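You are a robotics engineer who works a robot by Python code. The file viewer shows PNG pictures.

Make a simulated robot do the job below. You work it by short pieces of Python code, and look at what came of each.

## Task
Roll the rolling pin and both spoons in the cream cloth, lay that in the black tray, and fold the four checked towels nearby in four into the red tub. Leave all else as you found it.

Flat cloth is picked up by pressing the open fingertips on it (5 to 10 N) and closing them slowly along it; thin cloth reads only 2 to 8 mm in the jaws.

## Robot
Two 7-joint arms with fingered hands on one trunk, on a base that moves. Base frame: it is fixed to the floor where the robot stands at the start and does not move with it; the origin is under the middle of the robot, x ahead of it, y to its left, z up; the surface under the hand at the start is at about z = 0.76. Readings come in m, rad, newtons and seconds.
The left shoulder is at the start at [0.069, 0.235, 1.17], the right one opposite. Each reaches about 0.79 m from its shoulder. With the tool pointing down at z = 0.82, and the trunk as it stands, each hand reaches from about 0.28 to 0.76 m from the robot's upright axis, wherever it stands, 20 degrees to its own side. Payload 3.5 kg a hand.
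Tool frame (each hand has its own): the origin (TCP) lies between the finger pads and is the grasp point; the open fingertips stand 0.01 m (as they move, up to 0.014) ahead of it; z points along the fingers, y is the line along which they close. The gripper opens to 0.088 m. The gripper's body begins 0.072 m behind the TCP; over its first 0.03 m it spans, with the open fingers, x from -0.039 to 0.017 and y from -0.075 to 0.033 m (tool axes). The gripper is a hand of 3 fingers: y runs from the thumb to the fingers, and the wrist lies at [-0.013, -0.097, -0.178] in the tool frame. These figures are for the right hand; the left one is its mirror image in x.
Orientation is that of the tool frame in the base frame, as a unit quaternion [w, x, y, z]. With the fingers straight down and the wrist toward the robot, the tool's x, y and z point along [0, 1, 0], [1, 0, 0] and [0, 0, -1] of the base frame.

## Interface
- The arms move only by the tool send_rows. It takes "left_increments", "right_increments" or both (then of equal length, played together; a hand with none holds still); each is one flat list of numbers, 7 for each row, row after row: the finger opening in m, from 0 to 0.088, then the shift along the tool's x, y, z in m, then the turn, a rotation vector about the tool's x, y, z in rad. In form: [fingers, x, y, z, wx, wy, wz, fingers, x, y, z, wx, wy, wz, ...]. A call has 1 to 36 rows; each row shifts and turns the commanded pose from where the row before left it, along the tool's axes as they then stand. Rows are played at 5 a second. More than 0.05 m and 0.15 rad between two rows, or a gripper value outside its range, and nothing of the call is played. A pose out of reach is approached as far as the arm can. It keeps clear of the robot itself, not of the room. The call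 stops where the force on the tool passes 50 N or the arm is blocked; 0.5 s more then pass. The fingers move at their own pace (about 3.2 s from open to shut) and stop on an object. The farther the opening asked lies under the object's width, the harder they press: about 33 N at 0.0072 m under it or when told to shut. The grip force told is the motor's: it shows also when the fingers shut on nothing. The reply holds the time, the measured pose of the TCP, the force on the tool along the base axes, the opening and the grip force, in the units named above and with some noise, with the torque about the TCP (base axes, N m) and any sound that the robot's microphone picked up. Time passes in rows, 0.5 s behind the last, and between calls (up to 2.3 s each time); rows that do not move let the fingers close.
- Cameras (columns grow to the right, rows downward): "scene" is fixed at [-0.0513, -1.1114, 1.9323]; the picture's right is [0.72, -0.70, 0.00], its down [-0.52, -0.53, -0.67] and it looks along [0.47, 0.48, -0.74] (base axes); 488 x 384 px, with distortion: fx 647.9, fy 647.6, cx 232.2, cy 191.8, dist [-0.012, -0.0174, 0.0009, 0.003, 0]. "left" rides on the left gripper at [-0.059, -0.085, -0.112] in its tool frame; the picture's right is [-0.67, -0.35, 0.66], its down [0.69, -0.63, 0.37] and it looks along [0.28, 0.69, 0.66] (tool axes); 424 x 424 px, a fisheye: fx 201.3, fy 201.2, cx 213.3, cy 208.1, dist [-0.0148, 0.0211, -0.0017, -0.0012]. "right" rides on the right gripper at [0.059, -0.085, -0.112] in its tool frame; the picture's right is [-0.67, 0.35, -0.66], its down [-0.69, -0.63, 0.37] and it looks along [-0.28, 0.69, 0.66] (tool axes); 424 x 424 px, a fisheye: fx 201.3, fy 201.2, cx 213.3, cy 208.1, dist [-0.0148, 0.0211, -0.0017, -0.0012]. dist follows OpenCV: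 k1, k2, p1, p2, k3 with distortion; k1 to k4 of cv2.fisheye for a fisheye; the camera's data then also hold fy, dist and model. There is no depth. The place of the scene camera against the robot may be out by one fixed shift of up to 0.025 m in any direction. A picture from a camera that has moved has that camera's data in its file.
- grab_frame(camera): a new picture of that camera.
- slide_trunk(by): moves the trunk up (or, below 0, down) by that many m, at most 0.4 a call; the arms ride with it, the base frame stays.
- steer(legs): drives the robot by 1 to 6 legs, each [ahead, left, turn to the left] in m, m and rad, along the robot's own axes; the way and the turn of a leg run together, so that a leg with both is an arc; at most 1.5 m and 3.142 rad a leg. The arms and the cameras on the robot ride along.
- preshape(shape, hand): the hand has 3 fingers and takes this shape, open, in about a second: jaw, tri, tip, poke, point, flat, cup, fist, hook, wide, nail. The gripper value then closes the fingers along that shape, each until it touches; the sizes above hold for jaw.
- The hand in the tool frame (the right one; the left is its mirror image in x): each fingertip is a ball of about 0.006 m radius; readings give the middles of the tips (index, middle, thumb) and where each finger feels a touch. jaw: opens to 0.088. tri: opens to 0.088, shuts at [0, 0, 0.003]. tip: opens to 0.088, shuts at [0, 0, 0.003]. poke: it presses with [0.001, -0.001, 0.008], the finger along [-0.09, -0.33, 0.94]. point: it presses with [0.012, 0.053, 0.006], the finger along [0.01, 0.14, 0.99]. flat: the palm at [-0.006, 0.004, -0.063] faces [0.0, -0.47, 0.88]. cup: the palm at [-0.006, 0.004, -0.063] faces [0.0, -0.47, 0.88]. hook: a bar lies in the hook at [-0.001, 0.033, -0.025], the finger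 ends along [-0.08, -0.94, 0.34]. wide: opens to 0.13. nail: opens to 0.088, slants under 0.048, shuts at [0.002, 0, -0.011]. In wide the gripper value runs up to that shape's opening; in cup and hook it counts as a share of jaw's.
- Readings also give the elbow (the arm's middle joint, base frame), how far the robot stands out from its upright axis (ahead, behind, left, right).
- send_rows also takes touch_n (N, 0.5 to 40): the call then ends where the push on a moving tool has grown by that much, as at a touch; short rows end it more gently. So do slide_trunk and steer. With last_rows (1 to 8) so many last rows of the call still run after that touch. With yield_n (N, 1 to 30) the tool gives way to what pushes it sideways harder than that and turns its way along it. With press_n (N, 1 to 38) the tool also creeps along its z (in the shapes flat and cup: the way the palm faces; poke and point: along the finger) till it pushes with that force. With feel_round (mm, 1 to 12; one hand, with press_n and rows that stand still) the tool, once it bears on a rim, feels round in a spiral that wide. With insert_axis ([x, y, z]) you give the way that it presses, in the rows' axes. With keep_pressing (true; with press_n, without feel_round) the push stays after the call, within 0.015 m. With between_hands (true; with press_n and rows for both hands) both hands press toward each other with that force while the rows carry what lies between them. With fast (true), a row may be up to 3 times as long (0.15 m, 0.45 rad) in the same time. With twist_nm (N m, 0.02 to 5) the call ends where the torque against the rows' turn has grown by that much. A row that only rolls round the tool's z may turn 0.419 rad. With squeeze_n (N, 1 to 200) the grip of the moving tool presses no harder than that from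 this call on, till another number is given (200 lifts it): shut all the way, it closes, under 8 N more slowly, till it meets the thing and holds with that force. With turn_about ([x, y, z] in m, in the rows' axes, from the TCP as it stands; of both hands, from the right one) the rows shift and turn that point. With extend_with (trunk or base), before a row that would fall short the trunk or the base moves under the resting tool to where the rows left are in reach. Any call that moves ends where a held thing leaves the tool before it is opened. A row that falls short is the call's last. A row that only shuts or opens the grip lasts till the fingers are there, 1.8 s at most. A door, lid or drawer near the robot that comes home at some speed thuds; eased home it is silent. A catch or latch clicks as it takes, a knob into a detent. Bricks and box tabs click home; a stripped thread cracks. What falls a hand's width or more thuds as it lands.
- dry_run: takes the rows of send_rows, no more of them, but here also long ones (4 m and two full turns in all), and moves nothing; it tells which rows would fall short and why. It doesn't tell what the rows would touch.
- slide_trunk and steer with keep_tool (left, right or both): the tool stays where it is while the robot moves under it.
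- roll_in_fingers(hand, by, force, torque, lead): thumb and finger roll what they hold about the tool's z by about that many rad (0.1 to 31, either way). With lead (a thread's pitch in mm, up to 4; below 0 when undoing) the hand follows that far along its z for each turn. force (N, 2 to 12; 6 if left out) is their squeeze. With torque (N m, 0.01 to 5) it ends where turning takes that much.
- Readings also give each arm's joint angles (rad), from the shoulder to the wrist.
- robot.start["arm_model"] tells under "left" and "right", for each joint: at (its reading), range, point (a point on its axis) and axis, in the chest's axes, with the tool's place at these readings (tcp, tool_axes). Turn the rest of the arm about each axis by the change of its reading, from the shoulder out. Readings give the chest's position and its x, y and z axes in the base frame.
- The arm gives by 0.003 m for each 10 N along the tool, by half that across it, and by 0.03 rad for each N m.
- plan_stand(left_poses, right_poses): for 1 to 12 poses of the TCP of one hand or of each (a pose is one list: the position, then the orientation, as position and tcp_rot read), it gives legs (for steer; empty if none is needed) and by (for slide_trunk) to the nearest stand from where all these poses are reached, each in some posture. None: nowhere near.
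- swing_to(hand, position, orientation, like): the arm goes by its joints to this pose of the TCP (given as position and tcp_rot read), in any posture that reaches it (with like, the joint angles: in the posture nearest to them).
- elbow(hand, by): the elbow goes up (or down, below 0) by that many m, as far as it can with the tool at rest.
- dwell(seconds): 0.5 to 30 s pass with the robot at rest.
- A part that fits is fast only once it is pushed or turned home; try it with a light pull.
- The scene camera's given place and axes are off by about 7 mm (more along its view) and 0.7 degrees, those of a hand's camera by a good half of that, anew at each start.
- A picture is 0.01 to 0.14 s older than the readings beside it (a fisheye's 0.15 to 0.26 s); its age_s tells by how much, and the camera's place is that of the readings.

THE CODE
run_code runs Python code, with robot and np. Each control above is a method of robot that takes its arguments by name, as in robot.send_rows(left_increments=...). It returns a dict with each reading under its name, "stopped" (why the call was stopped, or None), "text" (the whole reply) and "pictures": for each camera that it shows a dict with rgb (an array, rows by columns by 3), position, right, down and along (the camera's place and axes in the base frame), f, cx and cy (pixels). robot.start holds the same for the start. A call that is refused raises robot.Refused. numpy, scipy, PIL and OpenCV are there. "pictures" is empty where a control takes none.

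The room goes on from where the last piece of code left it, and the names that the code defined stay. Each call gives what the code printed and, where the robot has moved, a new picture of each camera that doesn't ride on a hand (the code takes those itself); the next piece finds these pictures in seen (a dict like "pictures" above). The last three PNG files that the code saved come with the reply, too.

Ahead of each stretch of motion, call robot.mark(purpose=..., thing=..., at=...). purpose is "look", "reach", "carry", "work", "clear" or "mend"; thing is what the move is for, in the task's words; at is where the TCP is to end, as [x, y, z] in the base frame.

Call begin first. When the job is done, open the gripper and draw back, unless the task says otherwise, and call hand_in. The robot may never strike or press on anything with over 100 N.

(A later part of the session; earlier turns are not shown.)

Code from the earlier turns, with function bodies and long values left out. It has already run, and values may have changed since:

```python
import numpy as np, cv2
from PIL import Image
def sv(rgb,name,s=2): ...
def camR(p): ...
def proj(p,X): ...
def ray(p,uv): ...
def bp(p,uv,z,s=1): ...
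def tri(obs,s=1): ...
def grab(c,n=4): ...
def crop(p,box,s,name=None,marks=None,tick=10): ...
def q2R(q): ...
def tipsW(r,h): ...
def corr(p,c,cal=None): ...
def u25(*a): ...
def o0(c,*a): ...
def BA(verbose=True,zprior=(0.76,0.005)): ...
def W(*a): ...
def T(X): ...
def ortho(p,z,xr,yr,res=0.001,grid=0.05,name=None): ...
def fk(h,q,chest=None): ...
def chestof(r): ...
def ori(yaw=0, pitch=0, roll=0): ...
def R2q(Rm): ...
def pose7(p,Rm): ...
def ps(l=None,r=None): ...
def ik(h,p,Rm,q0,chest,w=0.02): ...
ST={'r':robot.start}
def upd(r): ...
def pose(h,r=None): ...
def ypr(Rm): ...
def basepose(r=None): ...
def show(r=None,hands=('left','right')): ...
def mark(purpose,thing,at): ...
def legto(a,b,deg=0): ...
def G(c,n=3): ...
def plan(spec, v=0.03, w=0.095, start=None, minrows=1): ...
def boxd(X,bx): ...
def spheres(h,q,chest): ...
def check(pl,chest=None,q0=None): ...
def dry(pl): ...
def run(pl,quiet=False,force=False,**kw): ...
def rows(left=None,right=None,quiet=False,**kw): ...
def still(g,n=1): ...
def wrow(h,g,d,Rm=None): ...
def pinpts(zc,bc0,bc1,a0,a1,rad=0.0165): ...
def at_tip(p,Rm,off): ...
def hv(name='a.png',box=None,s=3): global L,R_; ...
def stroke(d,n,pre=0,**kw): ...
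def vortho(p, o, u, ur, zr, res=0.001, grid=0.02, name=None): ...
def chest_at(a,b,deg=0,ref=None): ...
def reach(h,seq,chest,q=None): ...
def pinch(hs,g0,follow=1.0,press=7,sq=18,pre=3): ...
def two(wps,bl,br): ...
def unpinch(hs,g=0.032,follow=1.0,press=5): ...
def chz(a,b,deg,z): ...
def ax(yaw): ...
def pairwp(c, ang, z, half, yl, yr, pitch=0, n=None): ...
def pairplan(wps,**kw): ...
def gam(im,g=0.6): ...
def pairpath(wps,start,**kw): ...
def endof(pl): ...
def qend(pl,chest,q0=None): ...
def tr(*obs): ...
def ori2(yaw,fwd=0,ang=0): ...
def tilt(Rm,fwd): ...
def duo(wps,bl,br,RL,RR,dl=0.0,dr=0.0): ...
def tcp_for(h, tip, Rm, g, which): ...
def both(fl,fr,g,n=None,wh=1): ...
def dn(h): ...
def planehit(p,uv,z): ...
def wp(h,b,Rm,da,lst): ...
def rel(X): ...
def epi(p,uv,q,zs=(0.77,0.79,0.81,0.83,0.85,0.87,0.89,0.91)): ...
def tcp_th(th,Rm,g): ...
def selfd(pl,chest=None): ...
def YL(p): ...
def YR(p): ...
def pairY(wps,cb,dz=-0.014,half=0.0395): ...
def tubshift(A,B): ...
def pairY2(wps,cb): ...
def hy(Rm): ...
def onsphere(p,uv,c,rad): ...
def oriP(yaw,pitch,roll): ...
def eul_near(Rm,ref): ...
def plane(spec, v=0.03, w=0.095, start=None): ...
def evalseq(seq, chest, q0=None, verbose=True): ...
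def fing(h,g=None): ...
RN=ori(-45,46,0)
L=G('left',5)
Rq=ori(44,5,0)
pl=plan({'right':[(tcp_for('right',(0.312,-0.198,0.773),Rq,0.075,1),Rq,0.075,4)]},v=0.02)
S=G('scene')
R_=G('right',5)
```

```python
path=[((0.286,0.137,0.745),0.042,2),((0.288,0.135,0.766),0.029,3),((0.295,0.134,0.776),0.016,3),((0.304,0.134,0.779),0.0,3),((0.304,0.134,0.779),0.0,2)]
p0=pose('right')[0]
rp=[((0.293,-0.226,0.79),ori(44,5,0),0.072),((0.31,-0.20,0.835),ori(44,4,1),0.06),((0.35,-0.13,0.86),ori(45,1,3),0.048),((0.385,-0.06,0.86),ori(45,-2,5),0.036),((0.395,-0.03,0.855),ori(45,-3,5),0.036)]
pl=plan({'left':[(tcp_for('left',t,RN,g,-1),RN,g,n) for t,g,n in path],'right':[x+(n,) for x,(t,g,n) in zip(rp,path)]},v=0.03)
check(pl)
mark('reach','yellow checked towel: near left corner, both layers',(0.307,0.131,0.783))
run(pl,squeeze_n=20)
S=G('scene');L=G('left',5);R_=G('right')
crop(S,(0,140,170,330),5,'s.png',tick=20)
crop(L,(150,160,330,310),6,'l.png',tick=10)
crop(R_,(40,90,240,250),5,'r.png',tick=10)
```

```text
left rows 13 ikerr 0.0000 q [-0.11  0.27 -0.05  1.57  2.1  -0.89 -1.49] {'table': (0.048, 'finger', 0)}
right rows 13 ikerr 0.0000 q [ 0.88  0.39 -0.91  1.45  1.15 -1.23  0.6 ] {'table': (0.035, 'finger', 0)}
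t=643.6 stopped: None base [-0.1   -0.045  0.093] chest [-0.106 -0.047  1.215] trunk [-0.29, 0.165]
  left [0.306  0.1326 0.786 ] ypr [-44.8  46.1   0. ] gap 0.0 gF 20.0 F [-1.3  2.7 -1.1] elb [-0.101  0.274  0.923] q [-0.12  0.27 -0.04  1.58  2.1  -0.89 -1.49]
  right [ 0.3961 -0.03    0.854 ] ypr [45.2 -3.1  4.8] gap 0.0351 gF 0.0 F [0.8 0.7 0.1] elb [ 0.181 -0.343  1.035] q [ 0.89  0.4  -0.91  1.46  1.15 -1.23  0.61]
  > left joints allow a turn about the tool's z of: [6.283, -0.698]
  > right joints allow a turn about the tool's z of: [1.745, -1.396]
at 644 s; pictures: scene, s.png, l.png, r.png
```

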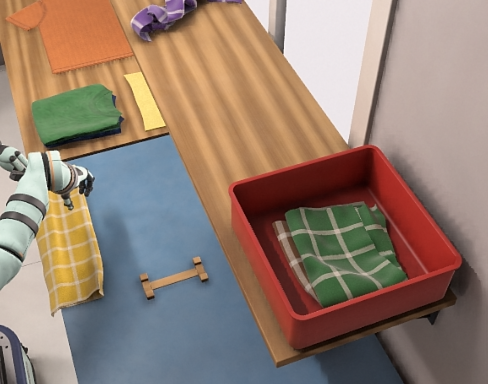

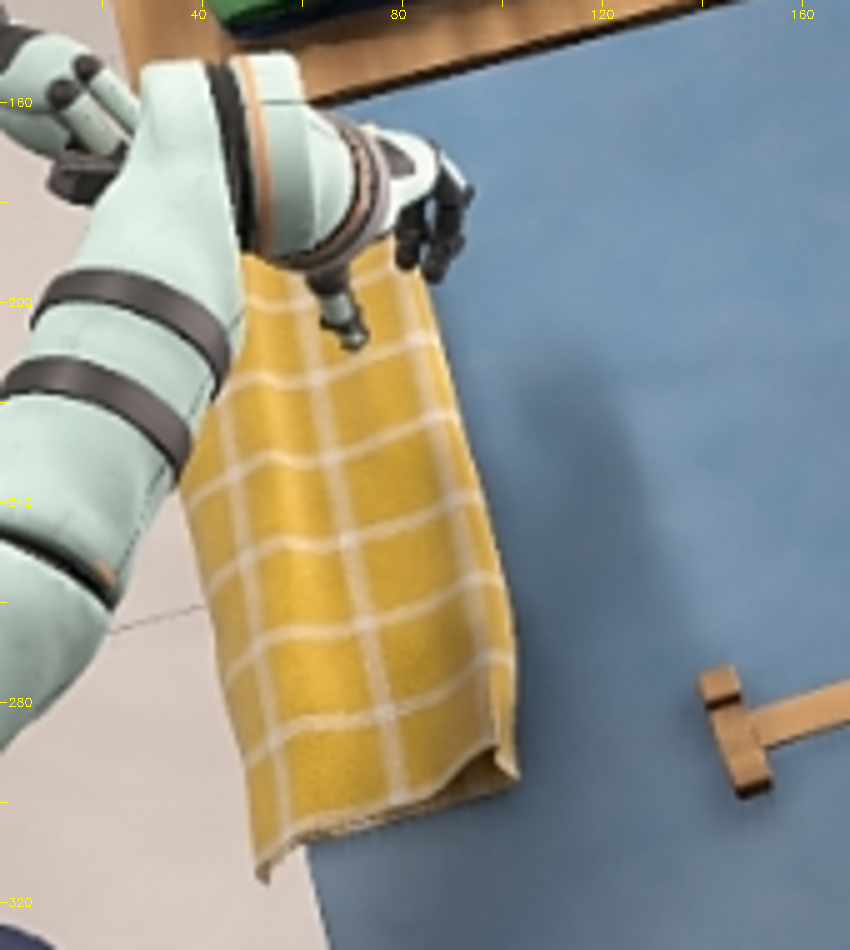

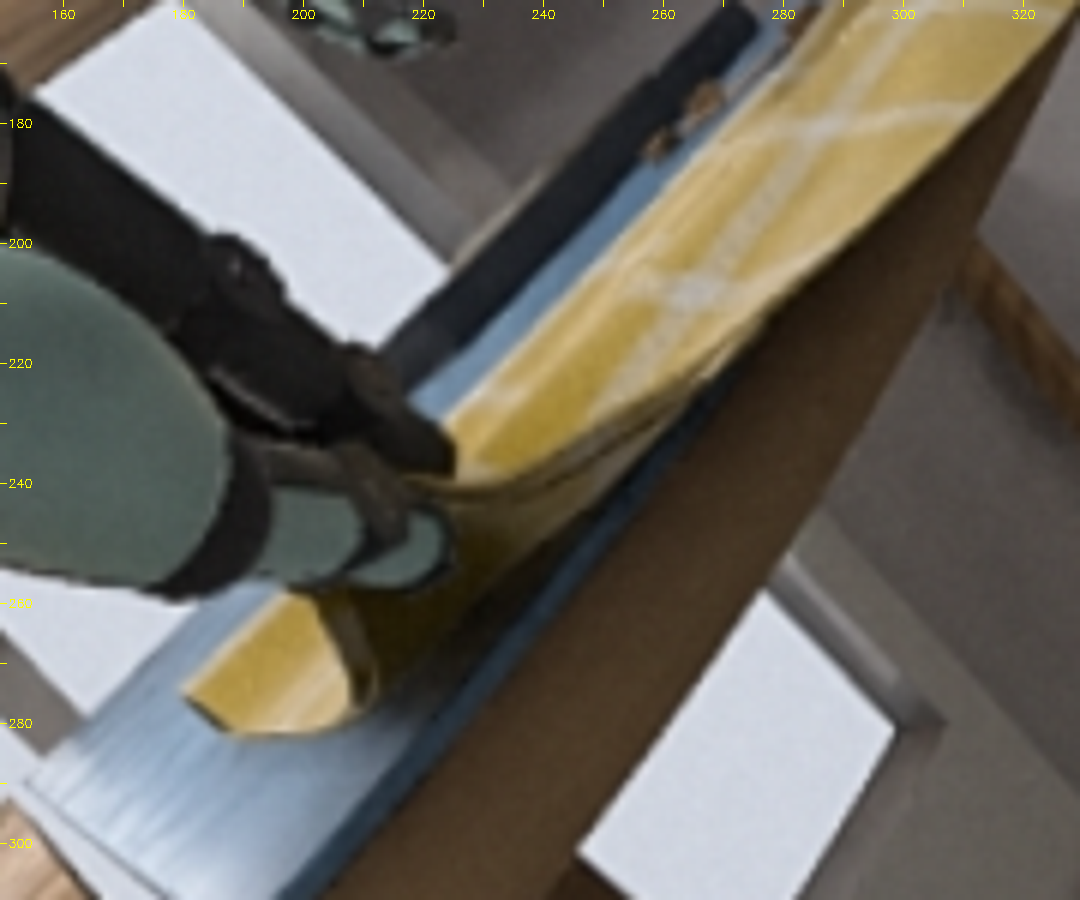

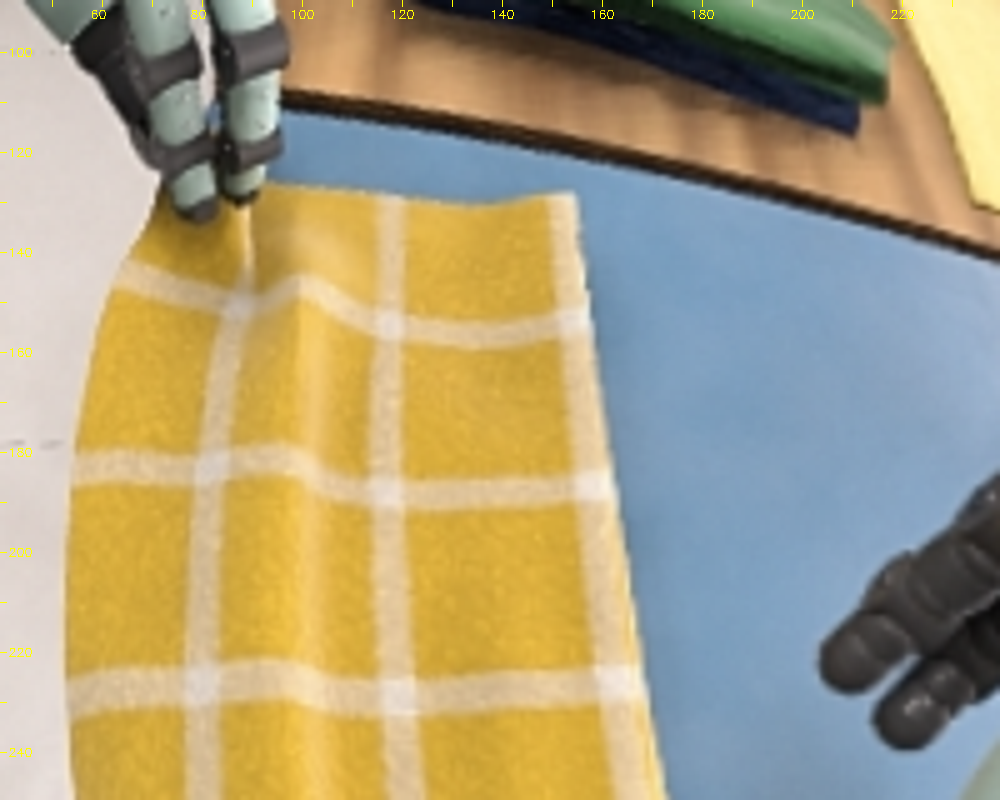

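```python
C=tr((R_,(154,128)),(L,(180,275))); print(C)
for uv in [(157.5,153),(162,187),(168,225)]: print(np.round(planehit(R_,uv,0.774),3))
mark('reach','yellow checked towel: crease corner',(0.403,0.136,0.772))
r=upd(robot.slide_trunk(by=-0.09,keep_tool='both')); show(r)
RF=ori(40,-4,5)
pl=plan({'right':[((0.405,0.07,0.835),RF,0.036),((0.405,0.128,0.80),RF,0.036)]},v=0.03)
pl2=dict(pl); N=len(pl['right']['P']); pl2['left']=dict(P=np.array([pose('left')[0]]*N),R=[pose('left')[1]]*N,rows=np.zeros((N-1,7)))
check(pl); selfd(pl2); print(dry(pl))
```

```text
[0.4094 0.1554 0.7781] [array([-0.3,  0.6]), array([-0.8, -0. ])]
[0.4094 0.1554 0.7781]
[0.413 0.114 0.774]
[0.412 0.063 0.774]
[0.412 0.014 0.774]
t=645.6 stopped: None base [-0.1   -0.045  0.093] chest [-0.077 -0.046  1.123] trunk [-0.2, 0.255]
  left [0.3057 0.1325 0.7864] ypr [-44.8  46.1   0. ] gap 0.0 gF 20.2 F [-2.   2.1 -0.8] elb [-0.11   0.322  0.852] q [-0.16  0.45 -0.06  2.02  1.87 -0.71 -1.12]
  right [ 0.3953 -0.0301  0.8555] ypr [45.2 -3.   4.8] gap 0.0351 gF 0.1 F [ 1.2  2.9 -0.3] elb [ 0.227 -0.362  0.968] q [ 1.06  0.51 -0.82  1.76  1.32 -1.55  0.89]
right rows 6 ikerr 0.0000 q [ 1.22  0.03 -0.97  1.16  1.03 -1.33  0.94] {}
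[(0.044, 'finger', 'cam', 6), (0.089, 'finger', 'cam', 4), (0.128, 'finger', 'finger', 2)] (0.044, 'finger', 'cam', 6)
every row is in reach
at 646 s; pictures: scene
```

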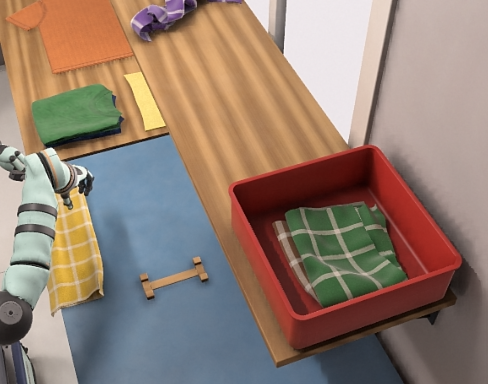

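```python
RF=ori(36,-4,5)
pl=plan({'right':[((0.408,0.075,0.835),RF,0.036),((0.409,0.132,0.797),RF,0.036),((0.408,0.134,0.774),RF,0.036,2)]},v=0.03)
def withother(pl):
    pl2=dict(pl); h=next(iter(pl)); o='left' if h=='right' else 'right'; N=len(pl[h]['P'])
    pl2[o]=dict(P=np.array([pose(o)[0]]*N),R=[pose(o)[1]]*N,rows=np.zeros((N-1,7))); return pl2
check(pl); selfd(withother(pl))
run(pl)
S=G('scene');L=G('left',5);R_=G('right')
crop(L,(130,170,310,310),6,'l.png',tick=10)
crop(R_,(100,150,300,330),5,'r.png',tick=10)
```

```text
right rows 8 ikerr 0.0000 q [ 1.21 -0.02 -1.    1.06  0.95 -1.26  0.98] {'table': (0.033, 'finger', 8)}
[(0.018, 'finger', 'cam', 8), (0.04, 'finger', 'cam', 6), (0.085, 'finger', 'cam', 4)] (0.018, 'finger', 'cam', 8)
t=647.6 stopped: None base [-0.1   -0.045  0.093] chest [-0.077 -0.046  1.123] trunk [-0.2, 0.255]
  right [0.4083 0.1343 0.7729] ypr [36.1 -4.1  4.7] gap 0.0351 gF 0.1 F [2.4 0.2 1.9] elb [ 0.223 -0.194  0.967] q [ 1.21 -0.02 -1.    1.07  0.95 -1.27  0.99]
  > right_touch: [-, [-0.0125, 0.0219, 0.011], -]
  > right joints allow a turn about the tool's z of: [0.698, -0.873]
at 648 s; pictures: scene, l.png, r.png
```

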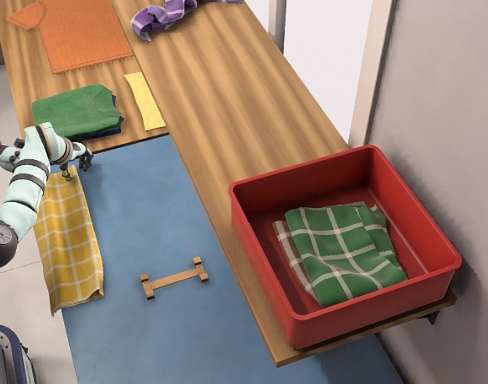

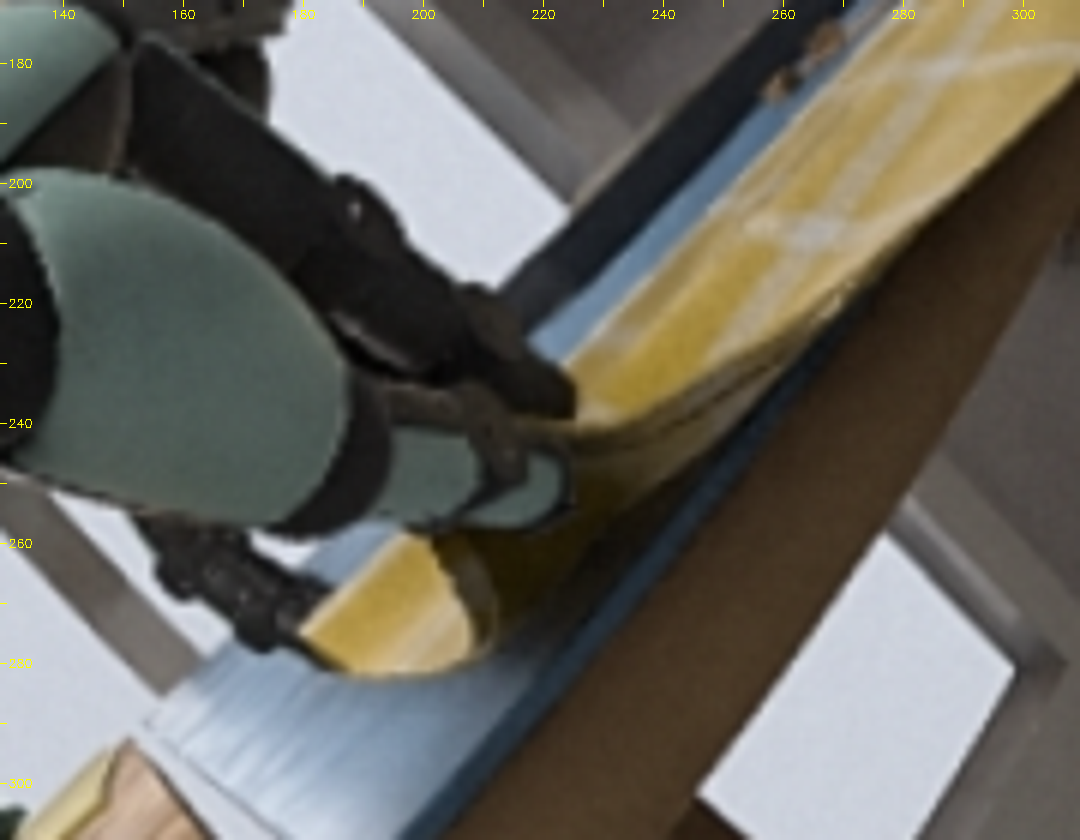

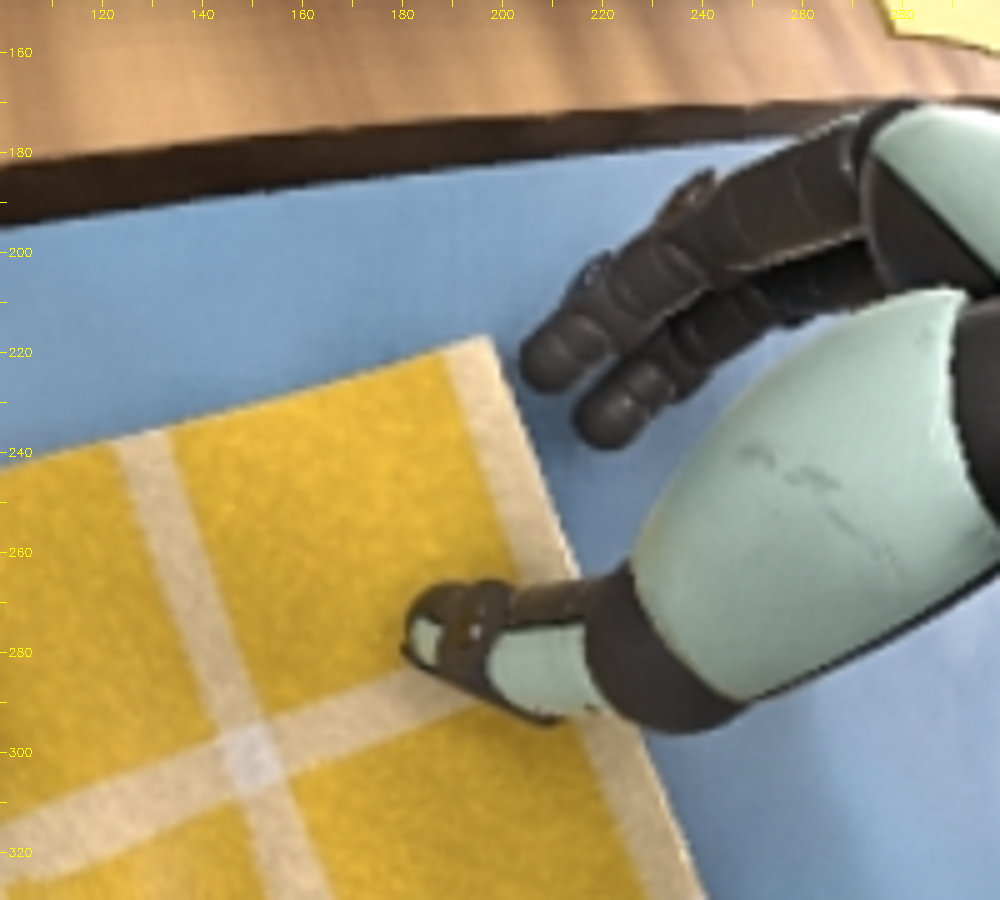

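```python
r=pinch(['right'],0.035,follow=-0.8,press=5,sq=20,pre=1)
L=G('left',5);R_=G('right')
crop(L,(130,170,310,310),6,'l.png',tick=10)
crop(R_,(100,150,300,330),5,'r.png',tick=10)
```

```text
t=649.9 stopped: None base [-0.1   -0.045  0.093] chest [-0.077 -0.046  1.123] trunk [-0.2, 0.255]
  right [0.3982 0.1273 0.7706] ypr [36.  -4.   4.7] gap 0.0092 gF 19.8 F [ 4.5 -1.   5.8] elb [ 0.221 -0.206  0.959] q [ 1.17  0.   -1.    1.15  0.93 -1.3   1.03]
  > left_mean force: [-0.94, 2.41, -1.15]
  > right_mean force: [3.37, -1.72, 3.59]
  > right_touch: [[0.003, 0.01, 0.009], [-0.0133, 0.0067, 0.0078], -]
  > right joints allow a turn about the tool's z of: [0.698, -1.047]
at 650 s; pictures: scene, l.png, r.png
```

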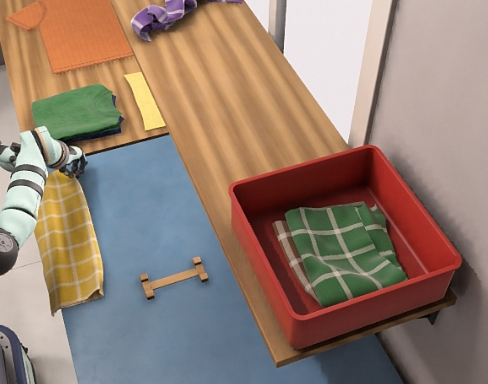

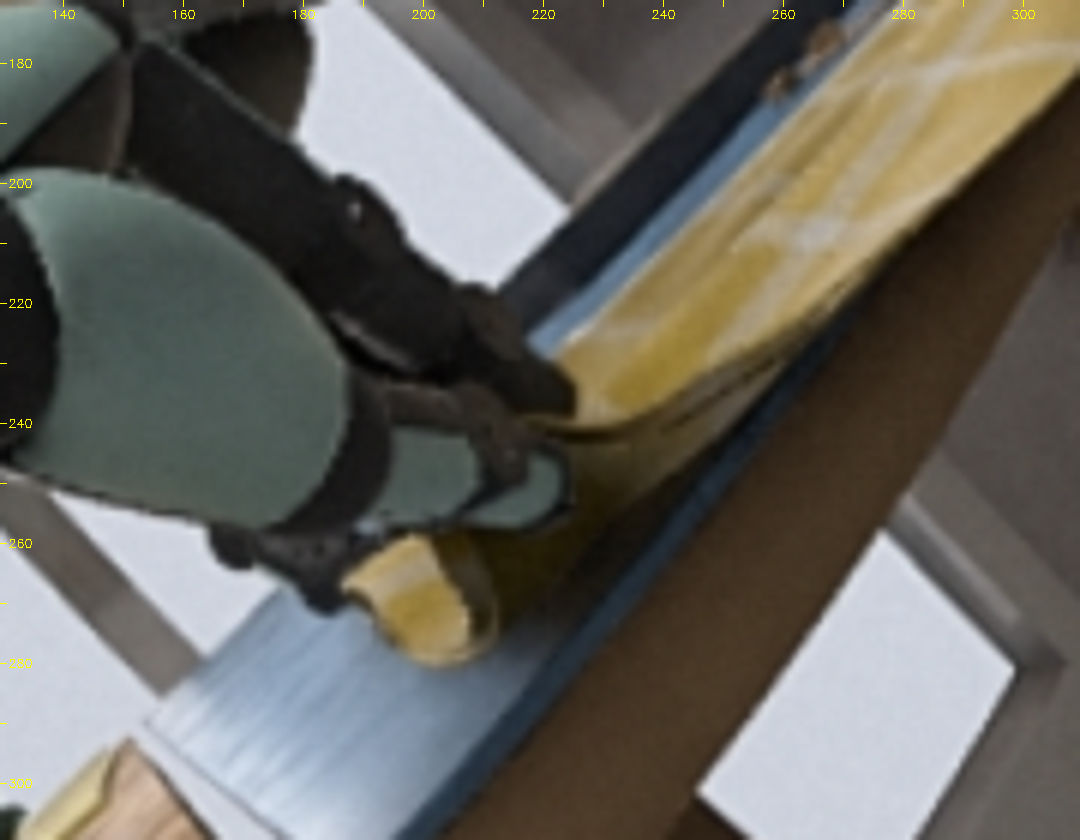

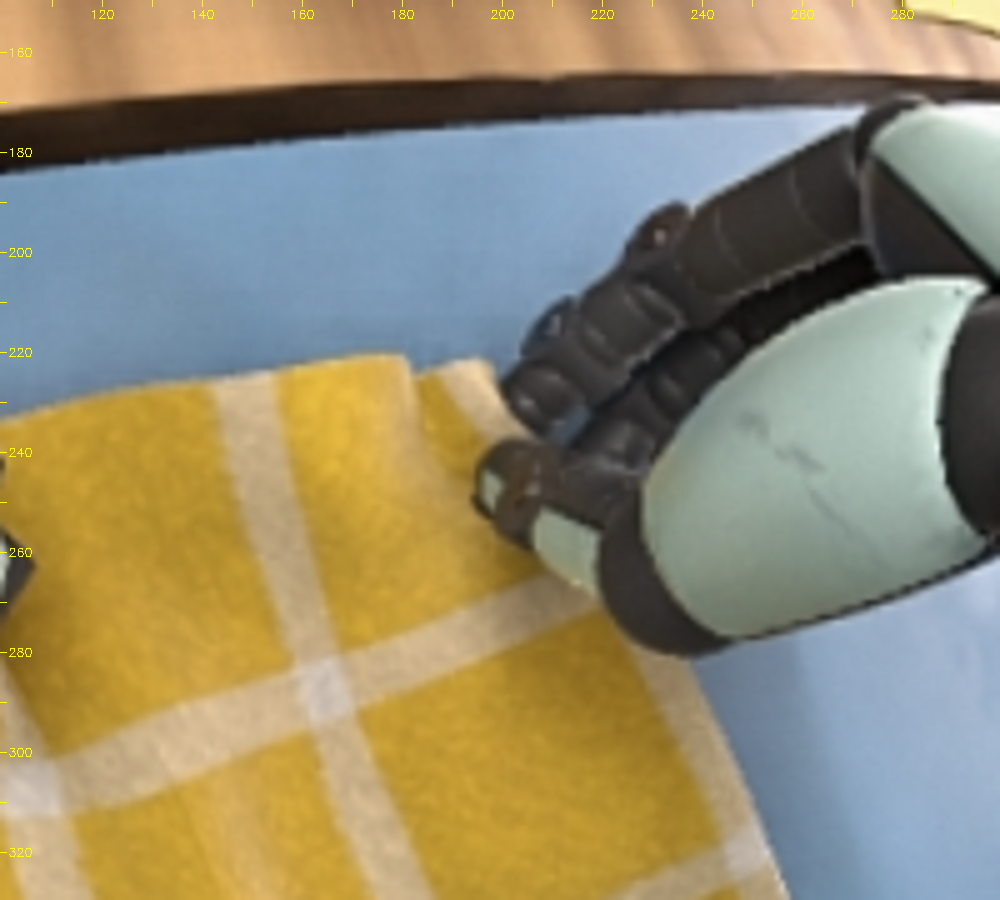

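```python
mark('work','yellow checked towel: second fold',(0.40,0.125,0.79))
r=rows(right=[wrow('right',0,(0.0005,0,0.006))]*3)
L=G('left',5);R_=G('right')
crop(L,(130,170,310,310),6,'l.png',tick=10)
crop(R_,(100,150,300,330),5,'r.png',tick=10)
```

```text
t=651.0 stopped: None base [-0.1   -0.045  0.093] chest [-0.076 -0.046  1.123] trunk [-0.201, 0.254]
  right [0.3989 0.1271 0.7864] ypr [36.  -4.1  4.8] gap 0.0065 gF 19.7 F [ 2.1  0.9 -1.4] elb [ 0.225 -0.207  0.963] q [ 1.19  0.02 -0.98  1.18  0.96 -1.36  1.05]
  > right joints allow a turn about the tool's z of: [0.873, -1.047]
at 651 s; pictures: scene, l.png, r.png
```

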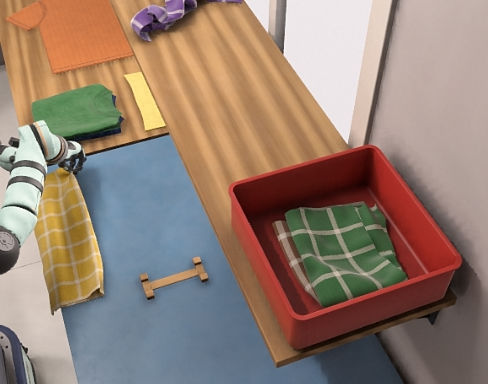

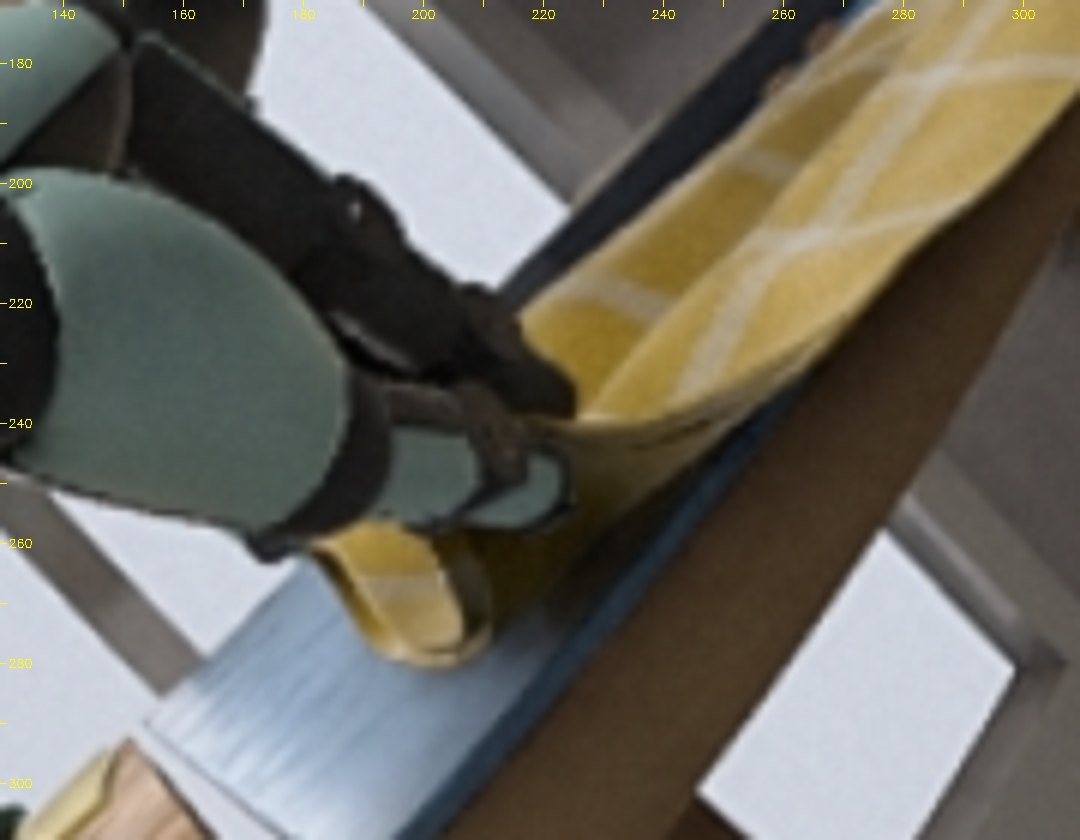

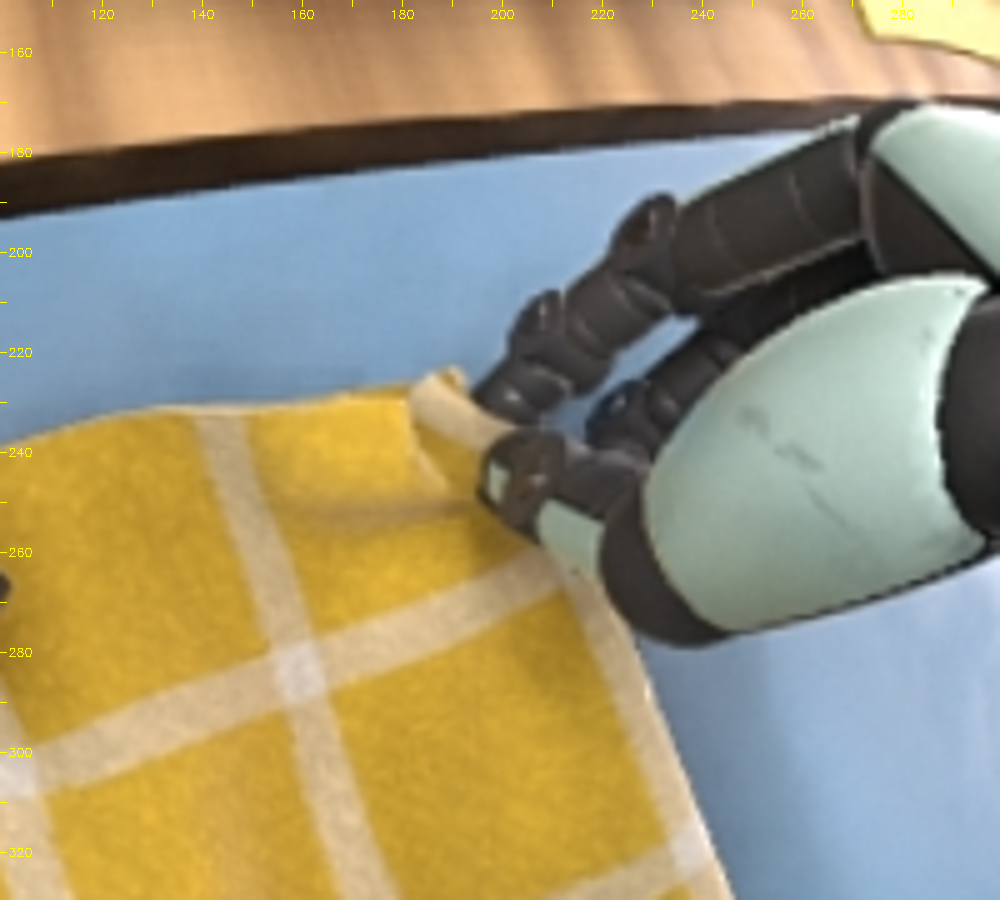

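```python
wl=[((0.305,0.105,0.85),ori(-56,32,8),0),((0.304,0.03,0.903),ori(-72,16,15),0),((0.304,-0.045,0.915),ori(-86,4,20),0),((0.304,-0.13,0.878),ori(-97,-4,24),0),((0.305,-0.19,0.825),ori(-105,-8,25),0)]
wr=[((0.403,0.10,0.85),ori(56,-3,5),0),((0.404,0.027,0.90),ori(74,0,3),0),((0.404,-0.045,0.912),ori(87,2,0),0),((0.404,-0.128,0.877),ori(97,8,0),0),((0.404,-0.186,0.827),ori(105,13,0),0)]
pl=plan({'left':wl,'right':wr},v=0.022,w=0.09)
check(pl); selfd(pl); print(dry(pl))
mark('work','yellow checked towel: second fold',(0.355,-0.21,0.79))
run(pl)
S=G('scene');L=G('left');R_=G('right')
crop(S,(0,140,170,330),5,'s.png',tick=20)
Image.fromarray(np.hstack([crop(L,(0,0,424,424),1.8,tick=20),crop(R_,(0,0,424,424),1.8,tick=20)])).save('lr.png')
Image.fromarray(np.vstack([ortho(p,0.764,(0.25,0.48),(-0.3,0.1),0.0007) for p in (S,L,R_)])).save('o.png')
```

```text
left rows 20 ikerr 0.0000 q [ 0.95  0.09 -0.92  1.71  1.12 -1.6  -0.16] {}
right rows 20 ikerr 0.0000 q [ 0.85  0.64 -0.43  1.34  2.28 -1.87 -0.72] {'table': (0.045, 'finger', 0)}
[(0.03, 'finger', 'cam', 0), (0.031, 'finger', 'cam', 2), (0.035, 'finger', 'cam', 4)] (0.077, 'wrist', 'hand', 20)
every row is in reach
t=656.3 stopped: None base [-0.1   -0.045  0.093] chest [-0.075 -0.048  1.123] trunk [-0.201, 0.254]
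  left [ 0.303  -0.1915  0.8257] ypr [-105.1   -7.8   24.8] gap 0.0 gF 20.2 F [-0.6  1.5  1.2] elb [0.211 0.171 0.931] q [ 1.03  0.17 -1.    1.74  1.16 -1.51 -0.09]
  right [ 0.404  -0.1864  0.8266] ypr [104.5  13.3   0.2] gap 0.0 gF 19.5 F [1.2 0.5 0.6] elb [ 0.185 -0.429  0.955] q [ 0.86  0.68 -0.5   1.37  2.3  -1.79 -0.74]
  > left joints allow a turn about the tool's z of: [1.745, -1.222]
  > right joints allow a turn about the tool's z of: [2.618, -3.316]
at 657 s; pictures: scene, s.png, lr.png, o.png
```

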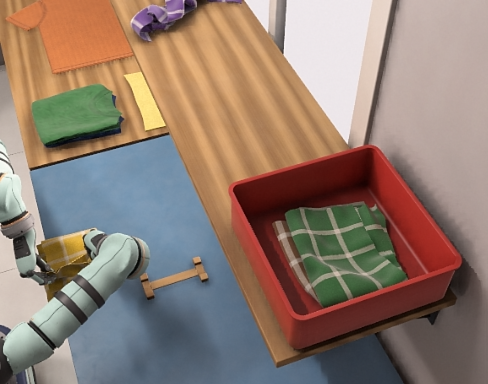

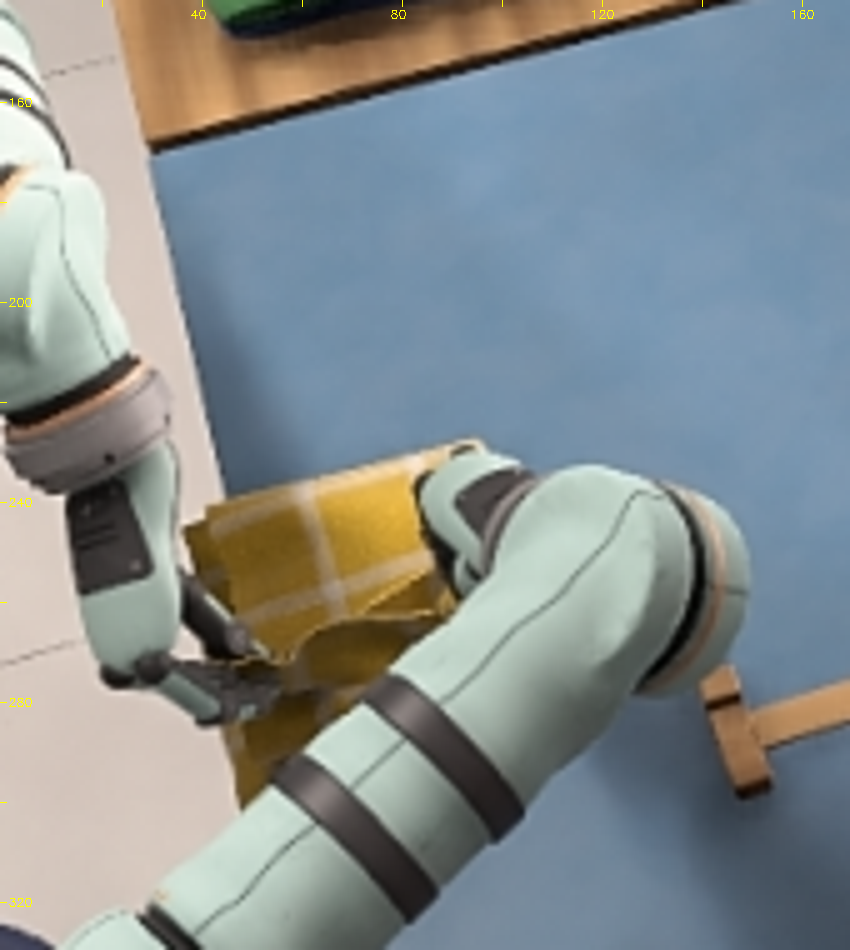

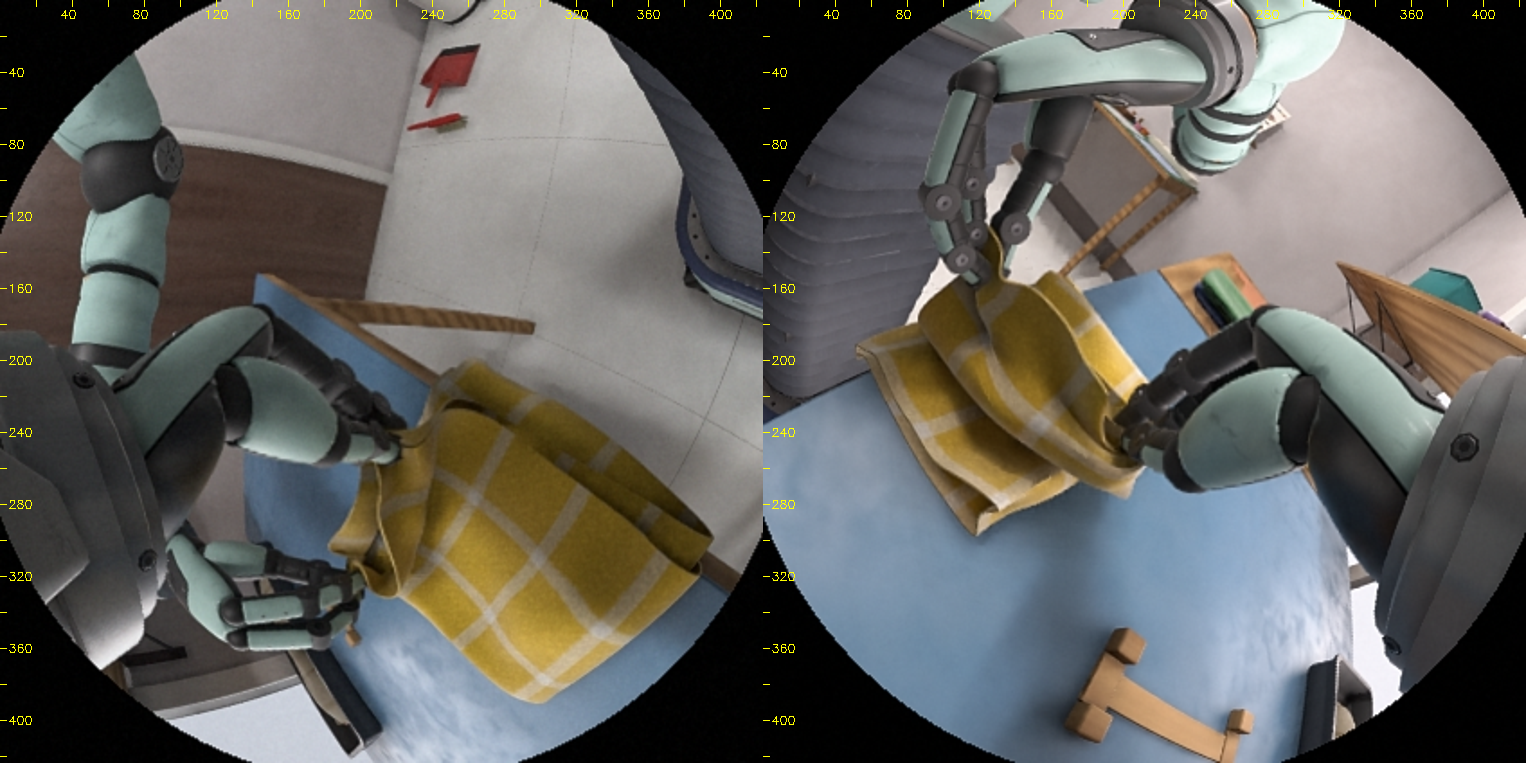

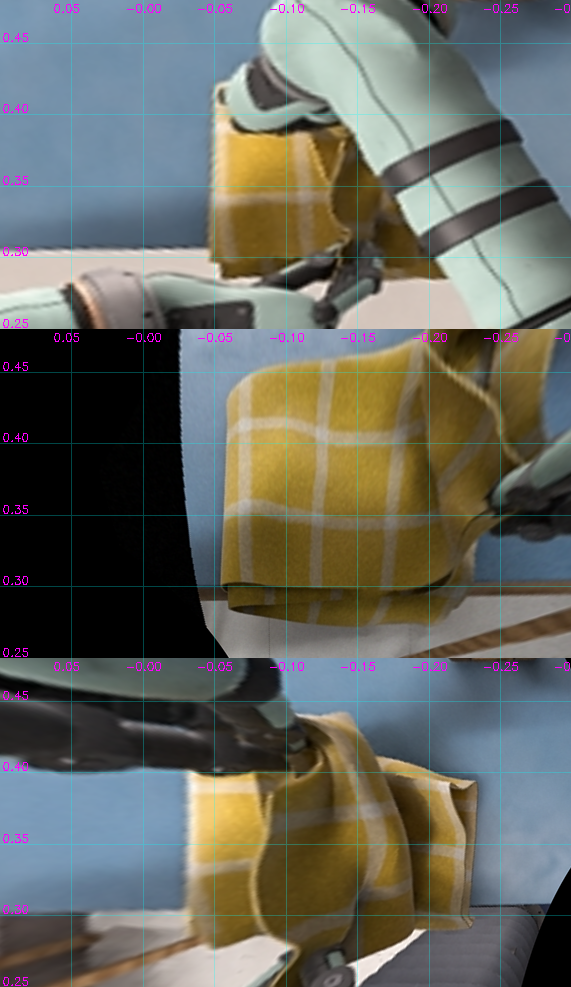

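```python
pl=plan({'left':[((0.302,-0.207,0.802),ori(-108,-12,25),0,2),((0.302,-0.214,0.787),ori(-110,-15,25),0,3)],'right':[((0.409,-0.202,0.805),ori(104,18,0),0,2),((0.411,-0.209,0.79),ori(102,22,0),0,3)]},v=0.02)
check(pl); selfd(pl)
run(pl)
S=G('scene');L=G('left');R_=G('right')
crop(S,(20,220,140,330),8,'s.png',tick=20)
Image.fromarray(np.hstack([crop(L,(140,140,424,424),3,tick=20),crop(R_,(20,80,304,364),3,tick=20)])).save('lr.png')
Image.fromarray(np.vstack([ortho(p,0.77,(0.25,0.48),(-0.3,0.1),0.0007) for p in (S,L,R_)])).save('o.png')
```

```text
left rows 5 ikerr 0.0000 q [ 1.07  0.06 -1.09  1.54  1.12 -1.48 -0.21] {'table': (0.046, 'finger', 5)}
right rows 5 ikerr 0.0000 q [ 0.8   0.63 -0.41  1.15  2.39 -1.83 -0.95] {}
[(0.078, 'wrist', 'hand', 0), (0.085, 'wrist', 'hand', 2), (0.089, 'wrist', 'hand', 4)] (0.089, 'wrist', 'hand', 4)
t=660.3 stopped: None base [-0.1   -0.045  0.093] chest [-0.075 -0.048  1.122] trunk [-0.201, 0.254]
  left [ 0.3021 -0.2129  0.7868] ypr [-110.   -15.2   25.1] gap 0.0 gF 20.0 F [0.3 3.2 2.7] elb [0.206 0.137 0.932] q [ 1.06  0.06 -1.08  1.56  1.12 -1.5  -0.2 ]
  right [ 0.4102 -0.2088  0.7899] ypr [102.5  21.9  -0.1] gap 0.0 gF 20.0 F [-0.8  1.5  1.3] elb [ 0.174 -0.423  0.936] q [ 0.8   0.64 -0.42  1.17  2.39 -1.82 -0.94]
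  > left joints allow a turn about the tool's z of: [1.222, -1.222]
  > right joints allow a turn about the tool's z of: [2.967, -3.142]
at 660 s; pictures: scene, s.png, lr.png, o.png
```

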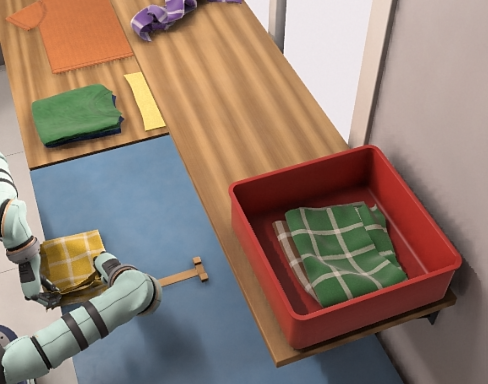

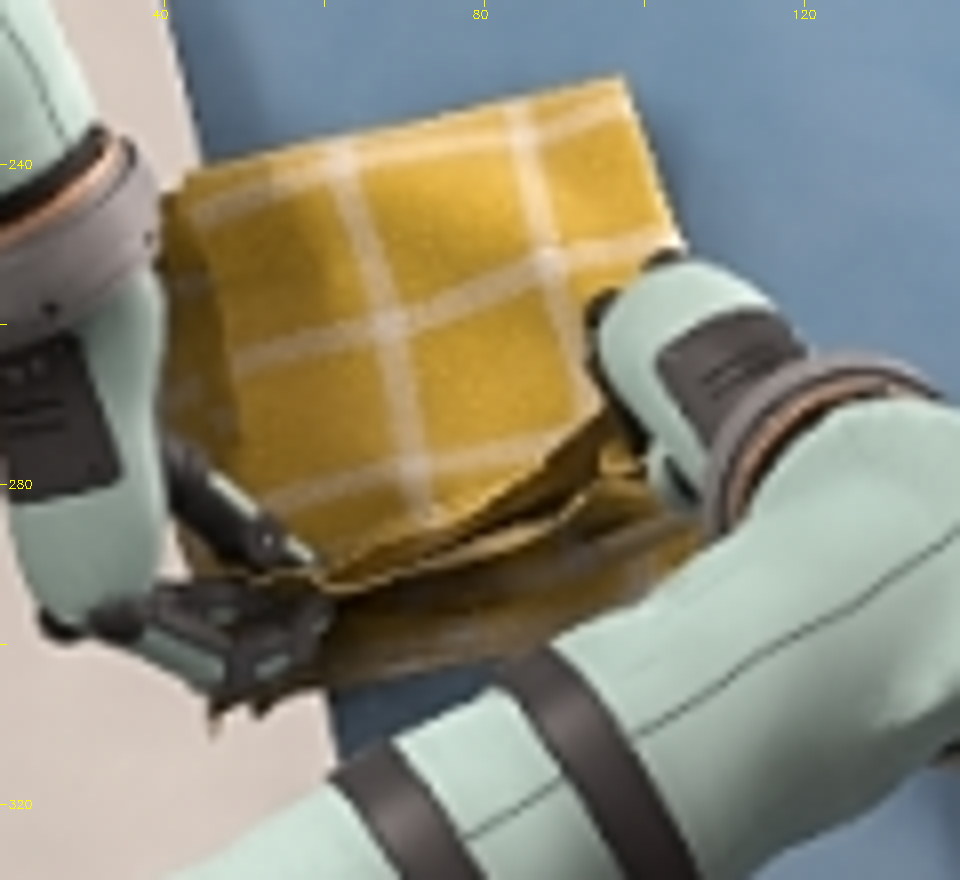

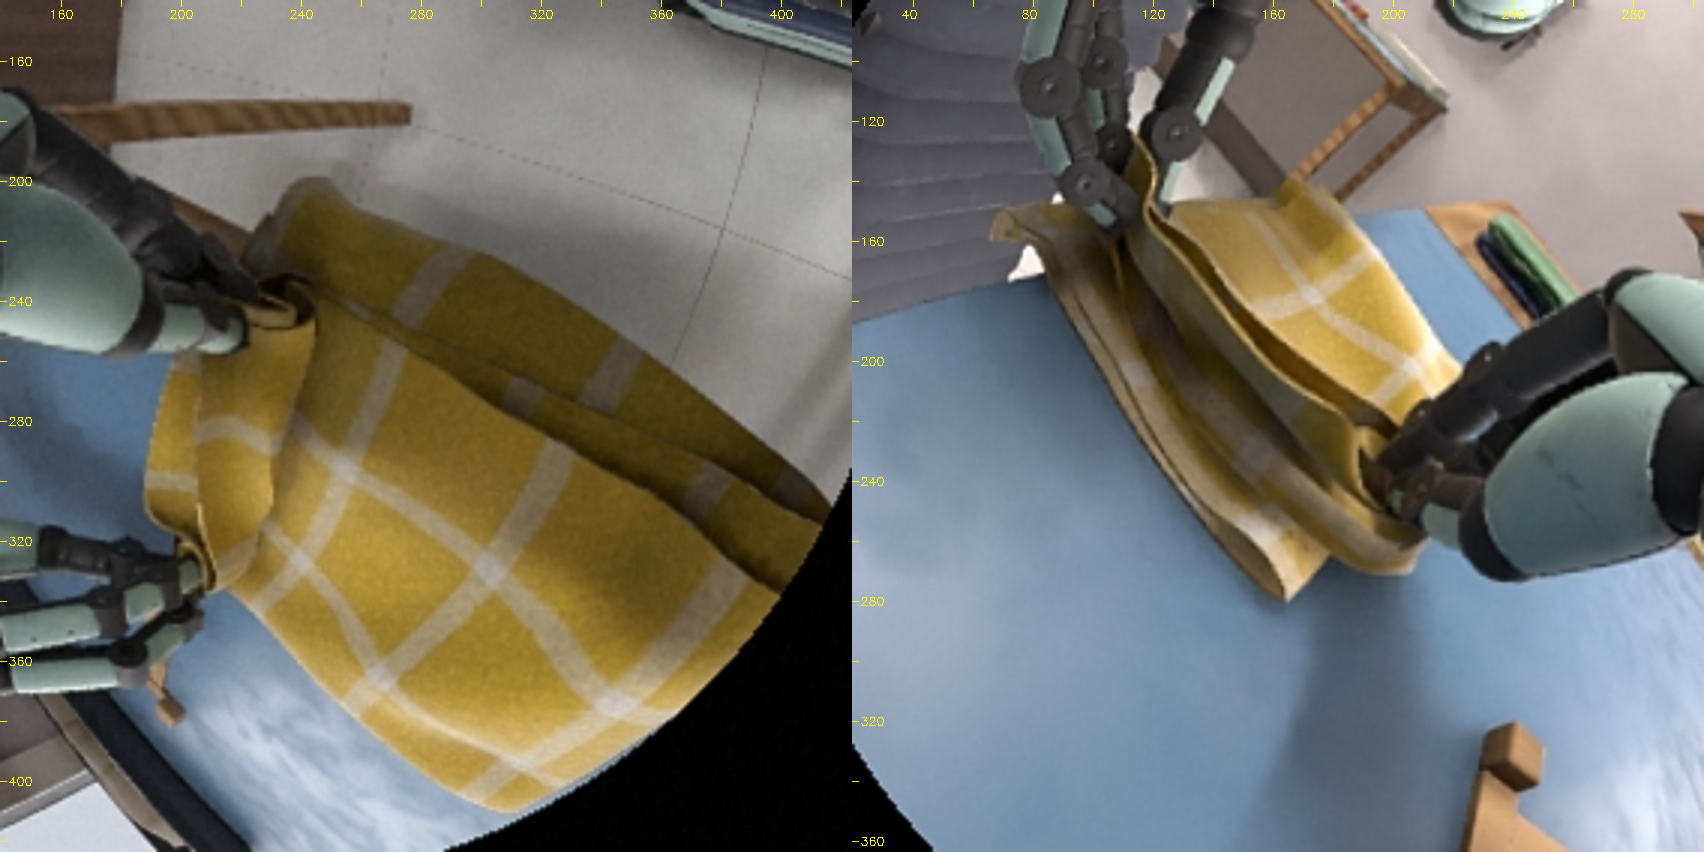

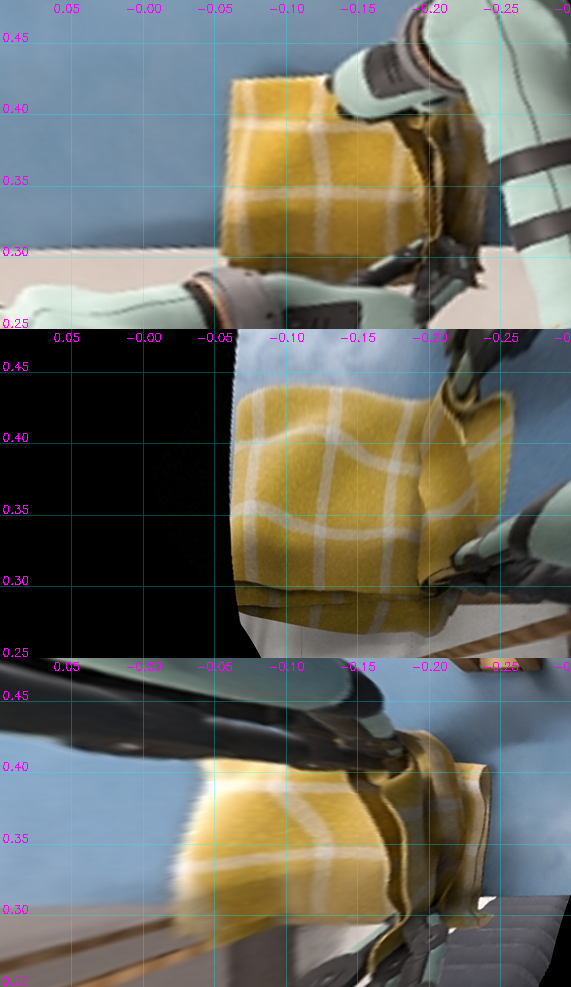

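```python
RLe=ori(-108,-28,22); RRe=ori(100,34,0)
pl=plan({'left':[((0.295,-0.232,0.785),RLe,0,4)],'right':[((0.405,-0.228,0.788),RRe,0,4)]},v=0.02)
check(pl); selfd(pl)
run(pl)
S=G('scene');L=G('left');R_=G('right')
crop(S,(20,220,140,330),8,'s.png',tick=20)
Image.fromarray(np.hstack([crop(L,(140,140,424,424),3,tick=20),crop(R_,(20,80,304,364),3,tick=20)])).save('lr.png')
Image.fromarray(np.vstack([ortho(p,0.77,(0.25,0.48),(-0.3,0.1),0.0007) for p in (S,L,R_)])).save('o.png')
```

```text
left rows 4 ikerr 0.0000 q [ 1.19 -0.13 -1.13  1.31  1.18 -1.71 -0.06] {'table': (0.039, 'finger', 4)}
right rows 4 ikerr 0.0000 q [ 0.76  0.62 -0.34  1.01  2.6  -1.92 -1.04] {}
[(0.089, 'hand', 'fore', 4), (0.089, 'wrist', 'hand', 0), (0.093, 'wrist', 'hand', 2)] (0.089, 'hand', 'fore', 4)
t=661.5 stopped: None base [-0.1   -0.045  0.093] chest [-0.075 -0.049  1.123] trunk [-0.201, 0.254]
  left [ 0.2952 -0.2318  0.7848] ypr [-108.   -28.4   22.2] gap 0.0 gF 19.7 F [3.2 2.1 0.4] elb [0.218 0.078 0.976] q [ 1.27 -0.09 -1.21  1.34  1.24 -1.65 -0.01]
  right [ 0.4055 -0.2284  0.7881] ypr [99.7 33.8  0.1] gap 0.0 gF 19.4 F [-0.4  2.3  1.6] elb [ 0.162 -0.425  0.927] q [ 0.75  0.62 -0.34  1.04  2.58 -1.9  -1.03]
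  > left joints allow a turn about the tool's z of: [0.524, -1.396]
  > right joints allow a turn about the tool's z of: [3.142, -0.698]
at 662 s; pictures: scene, s.png, lr.png, o.png
```

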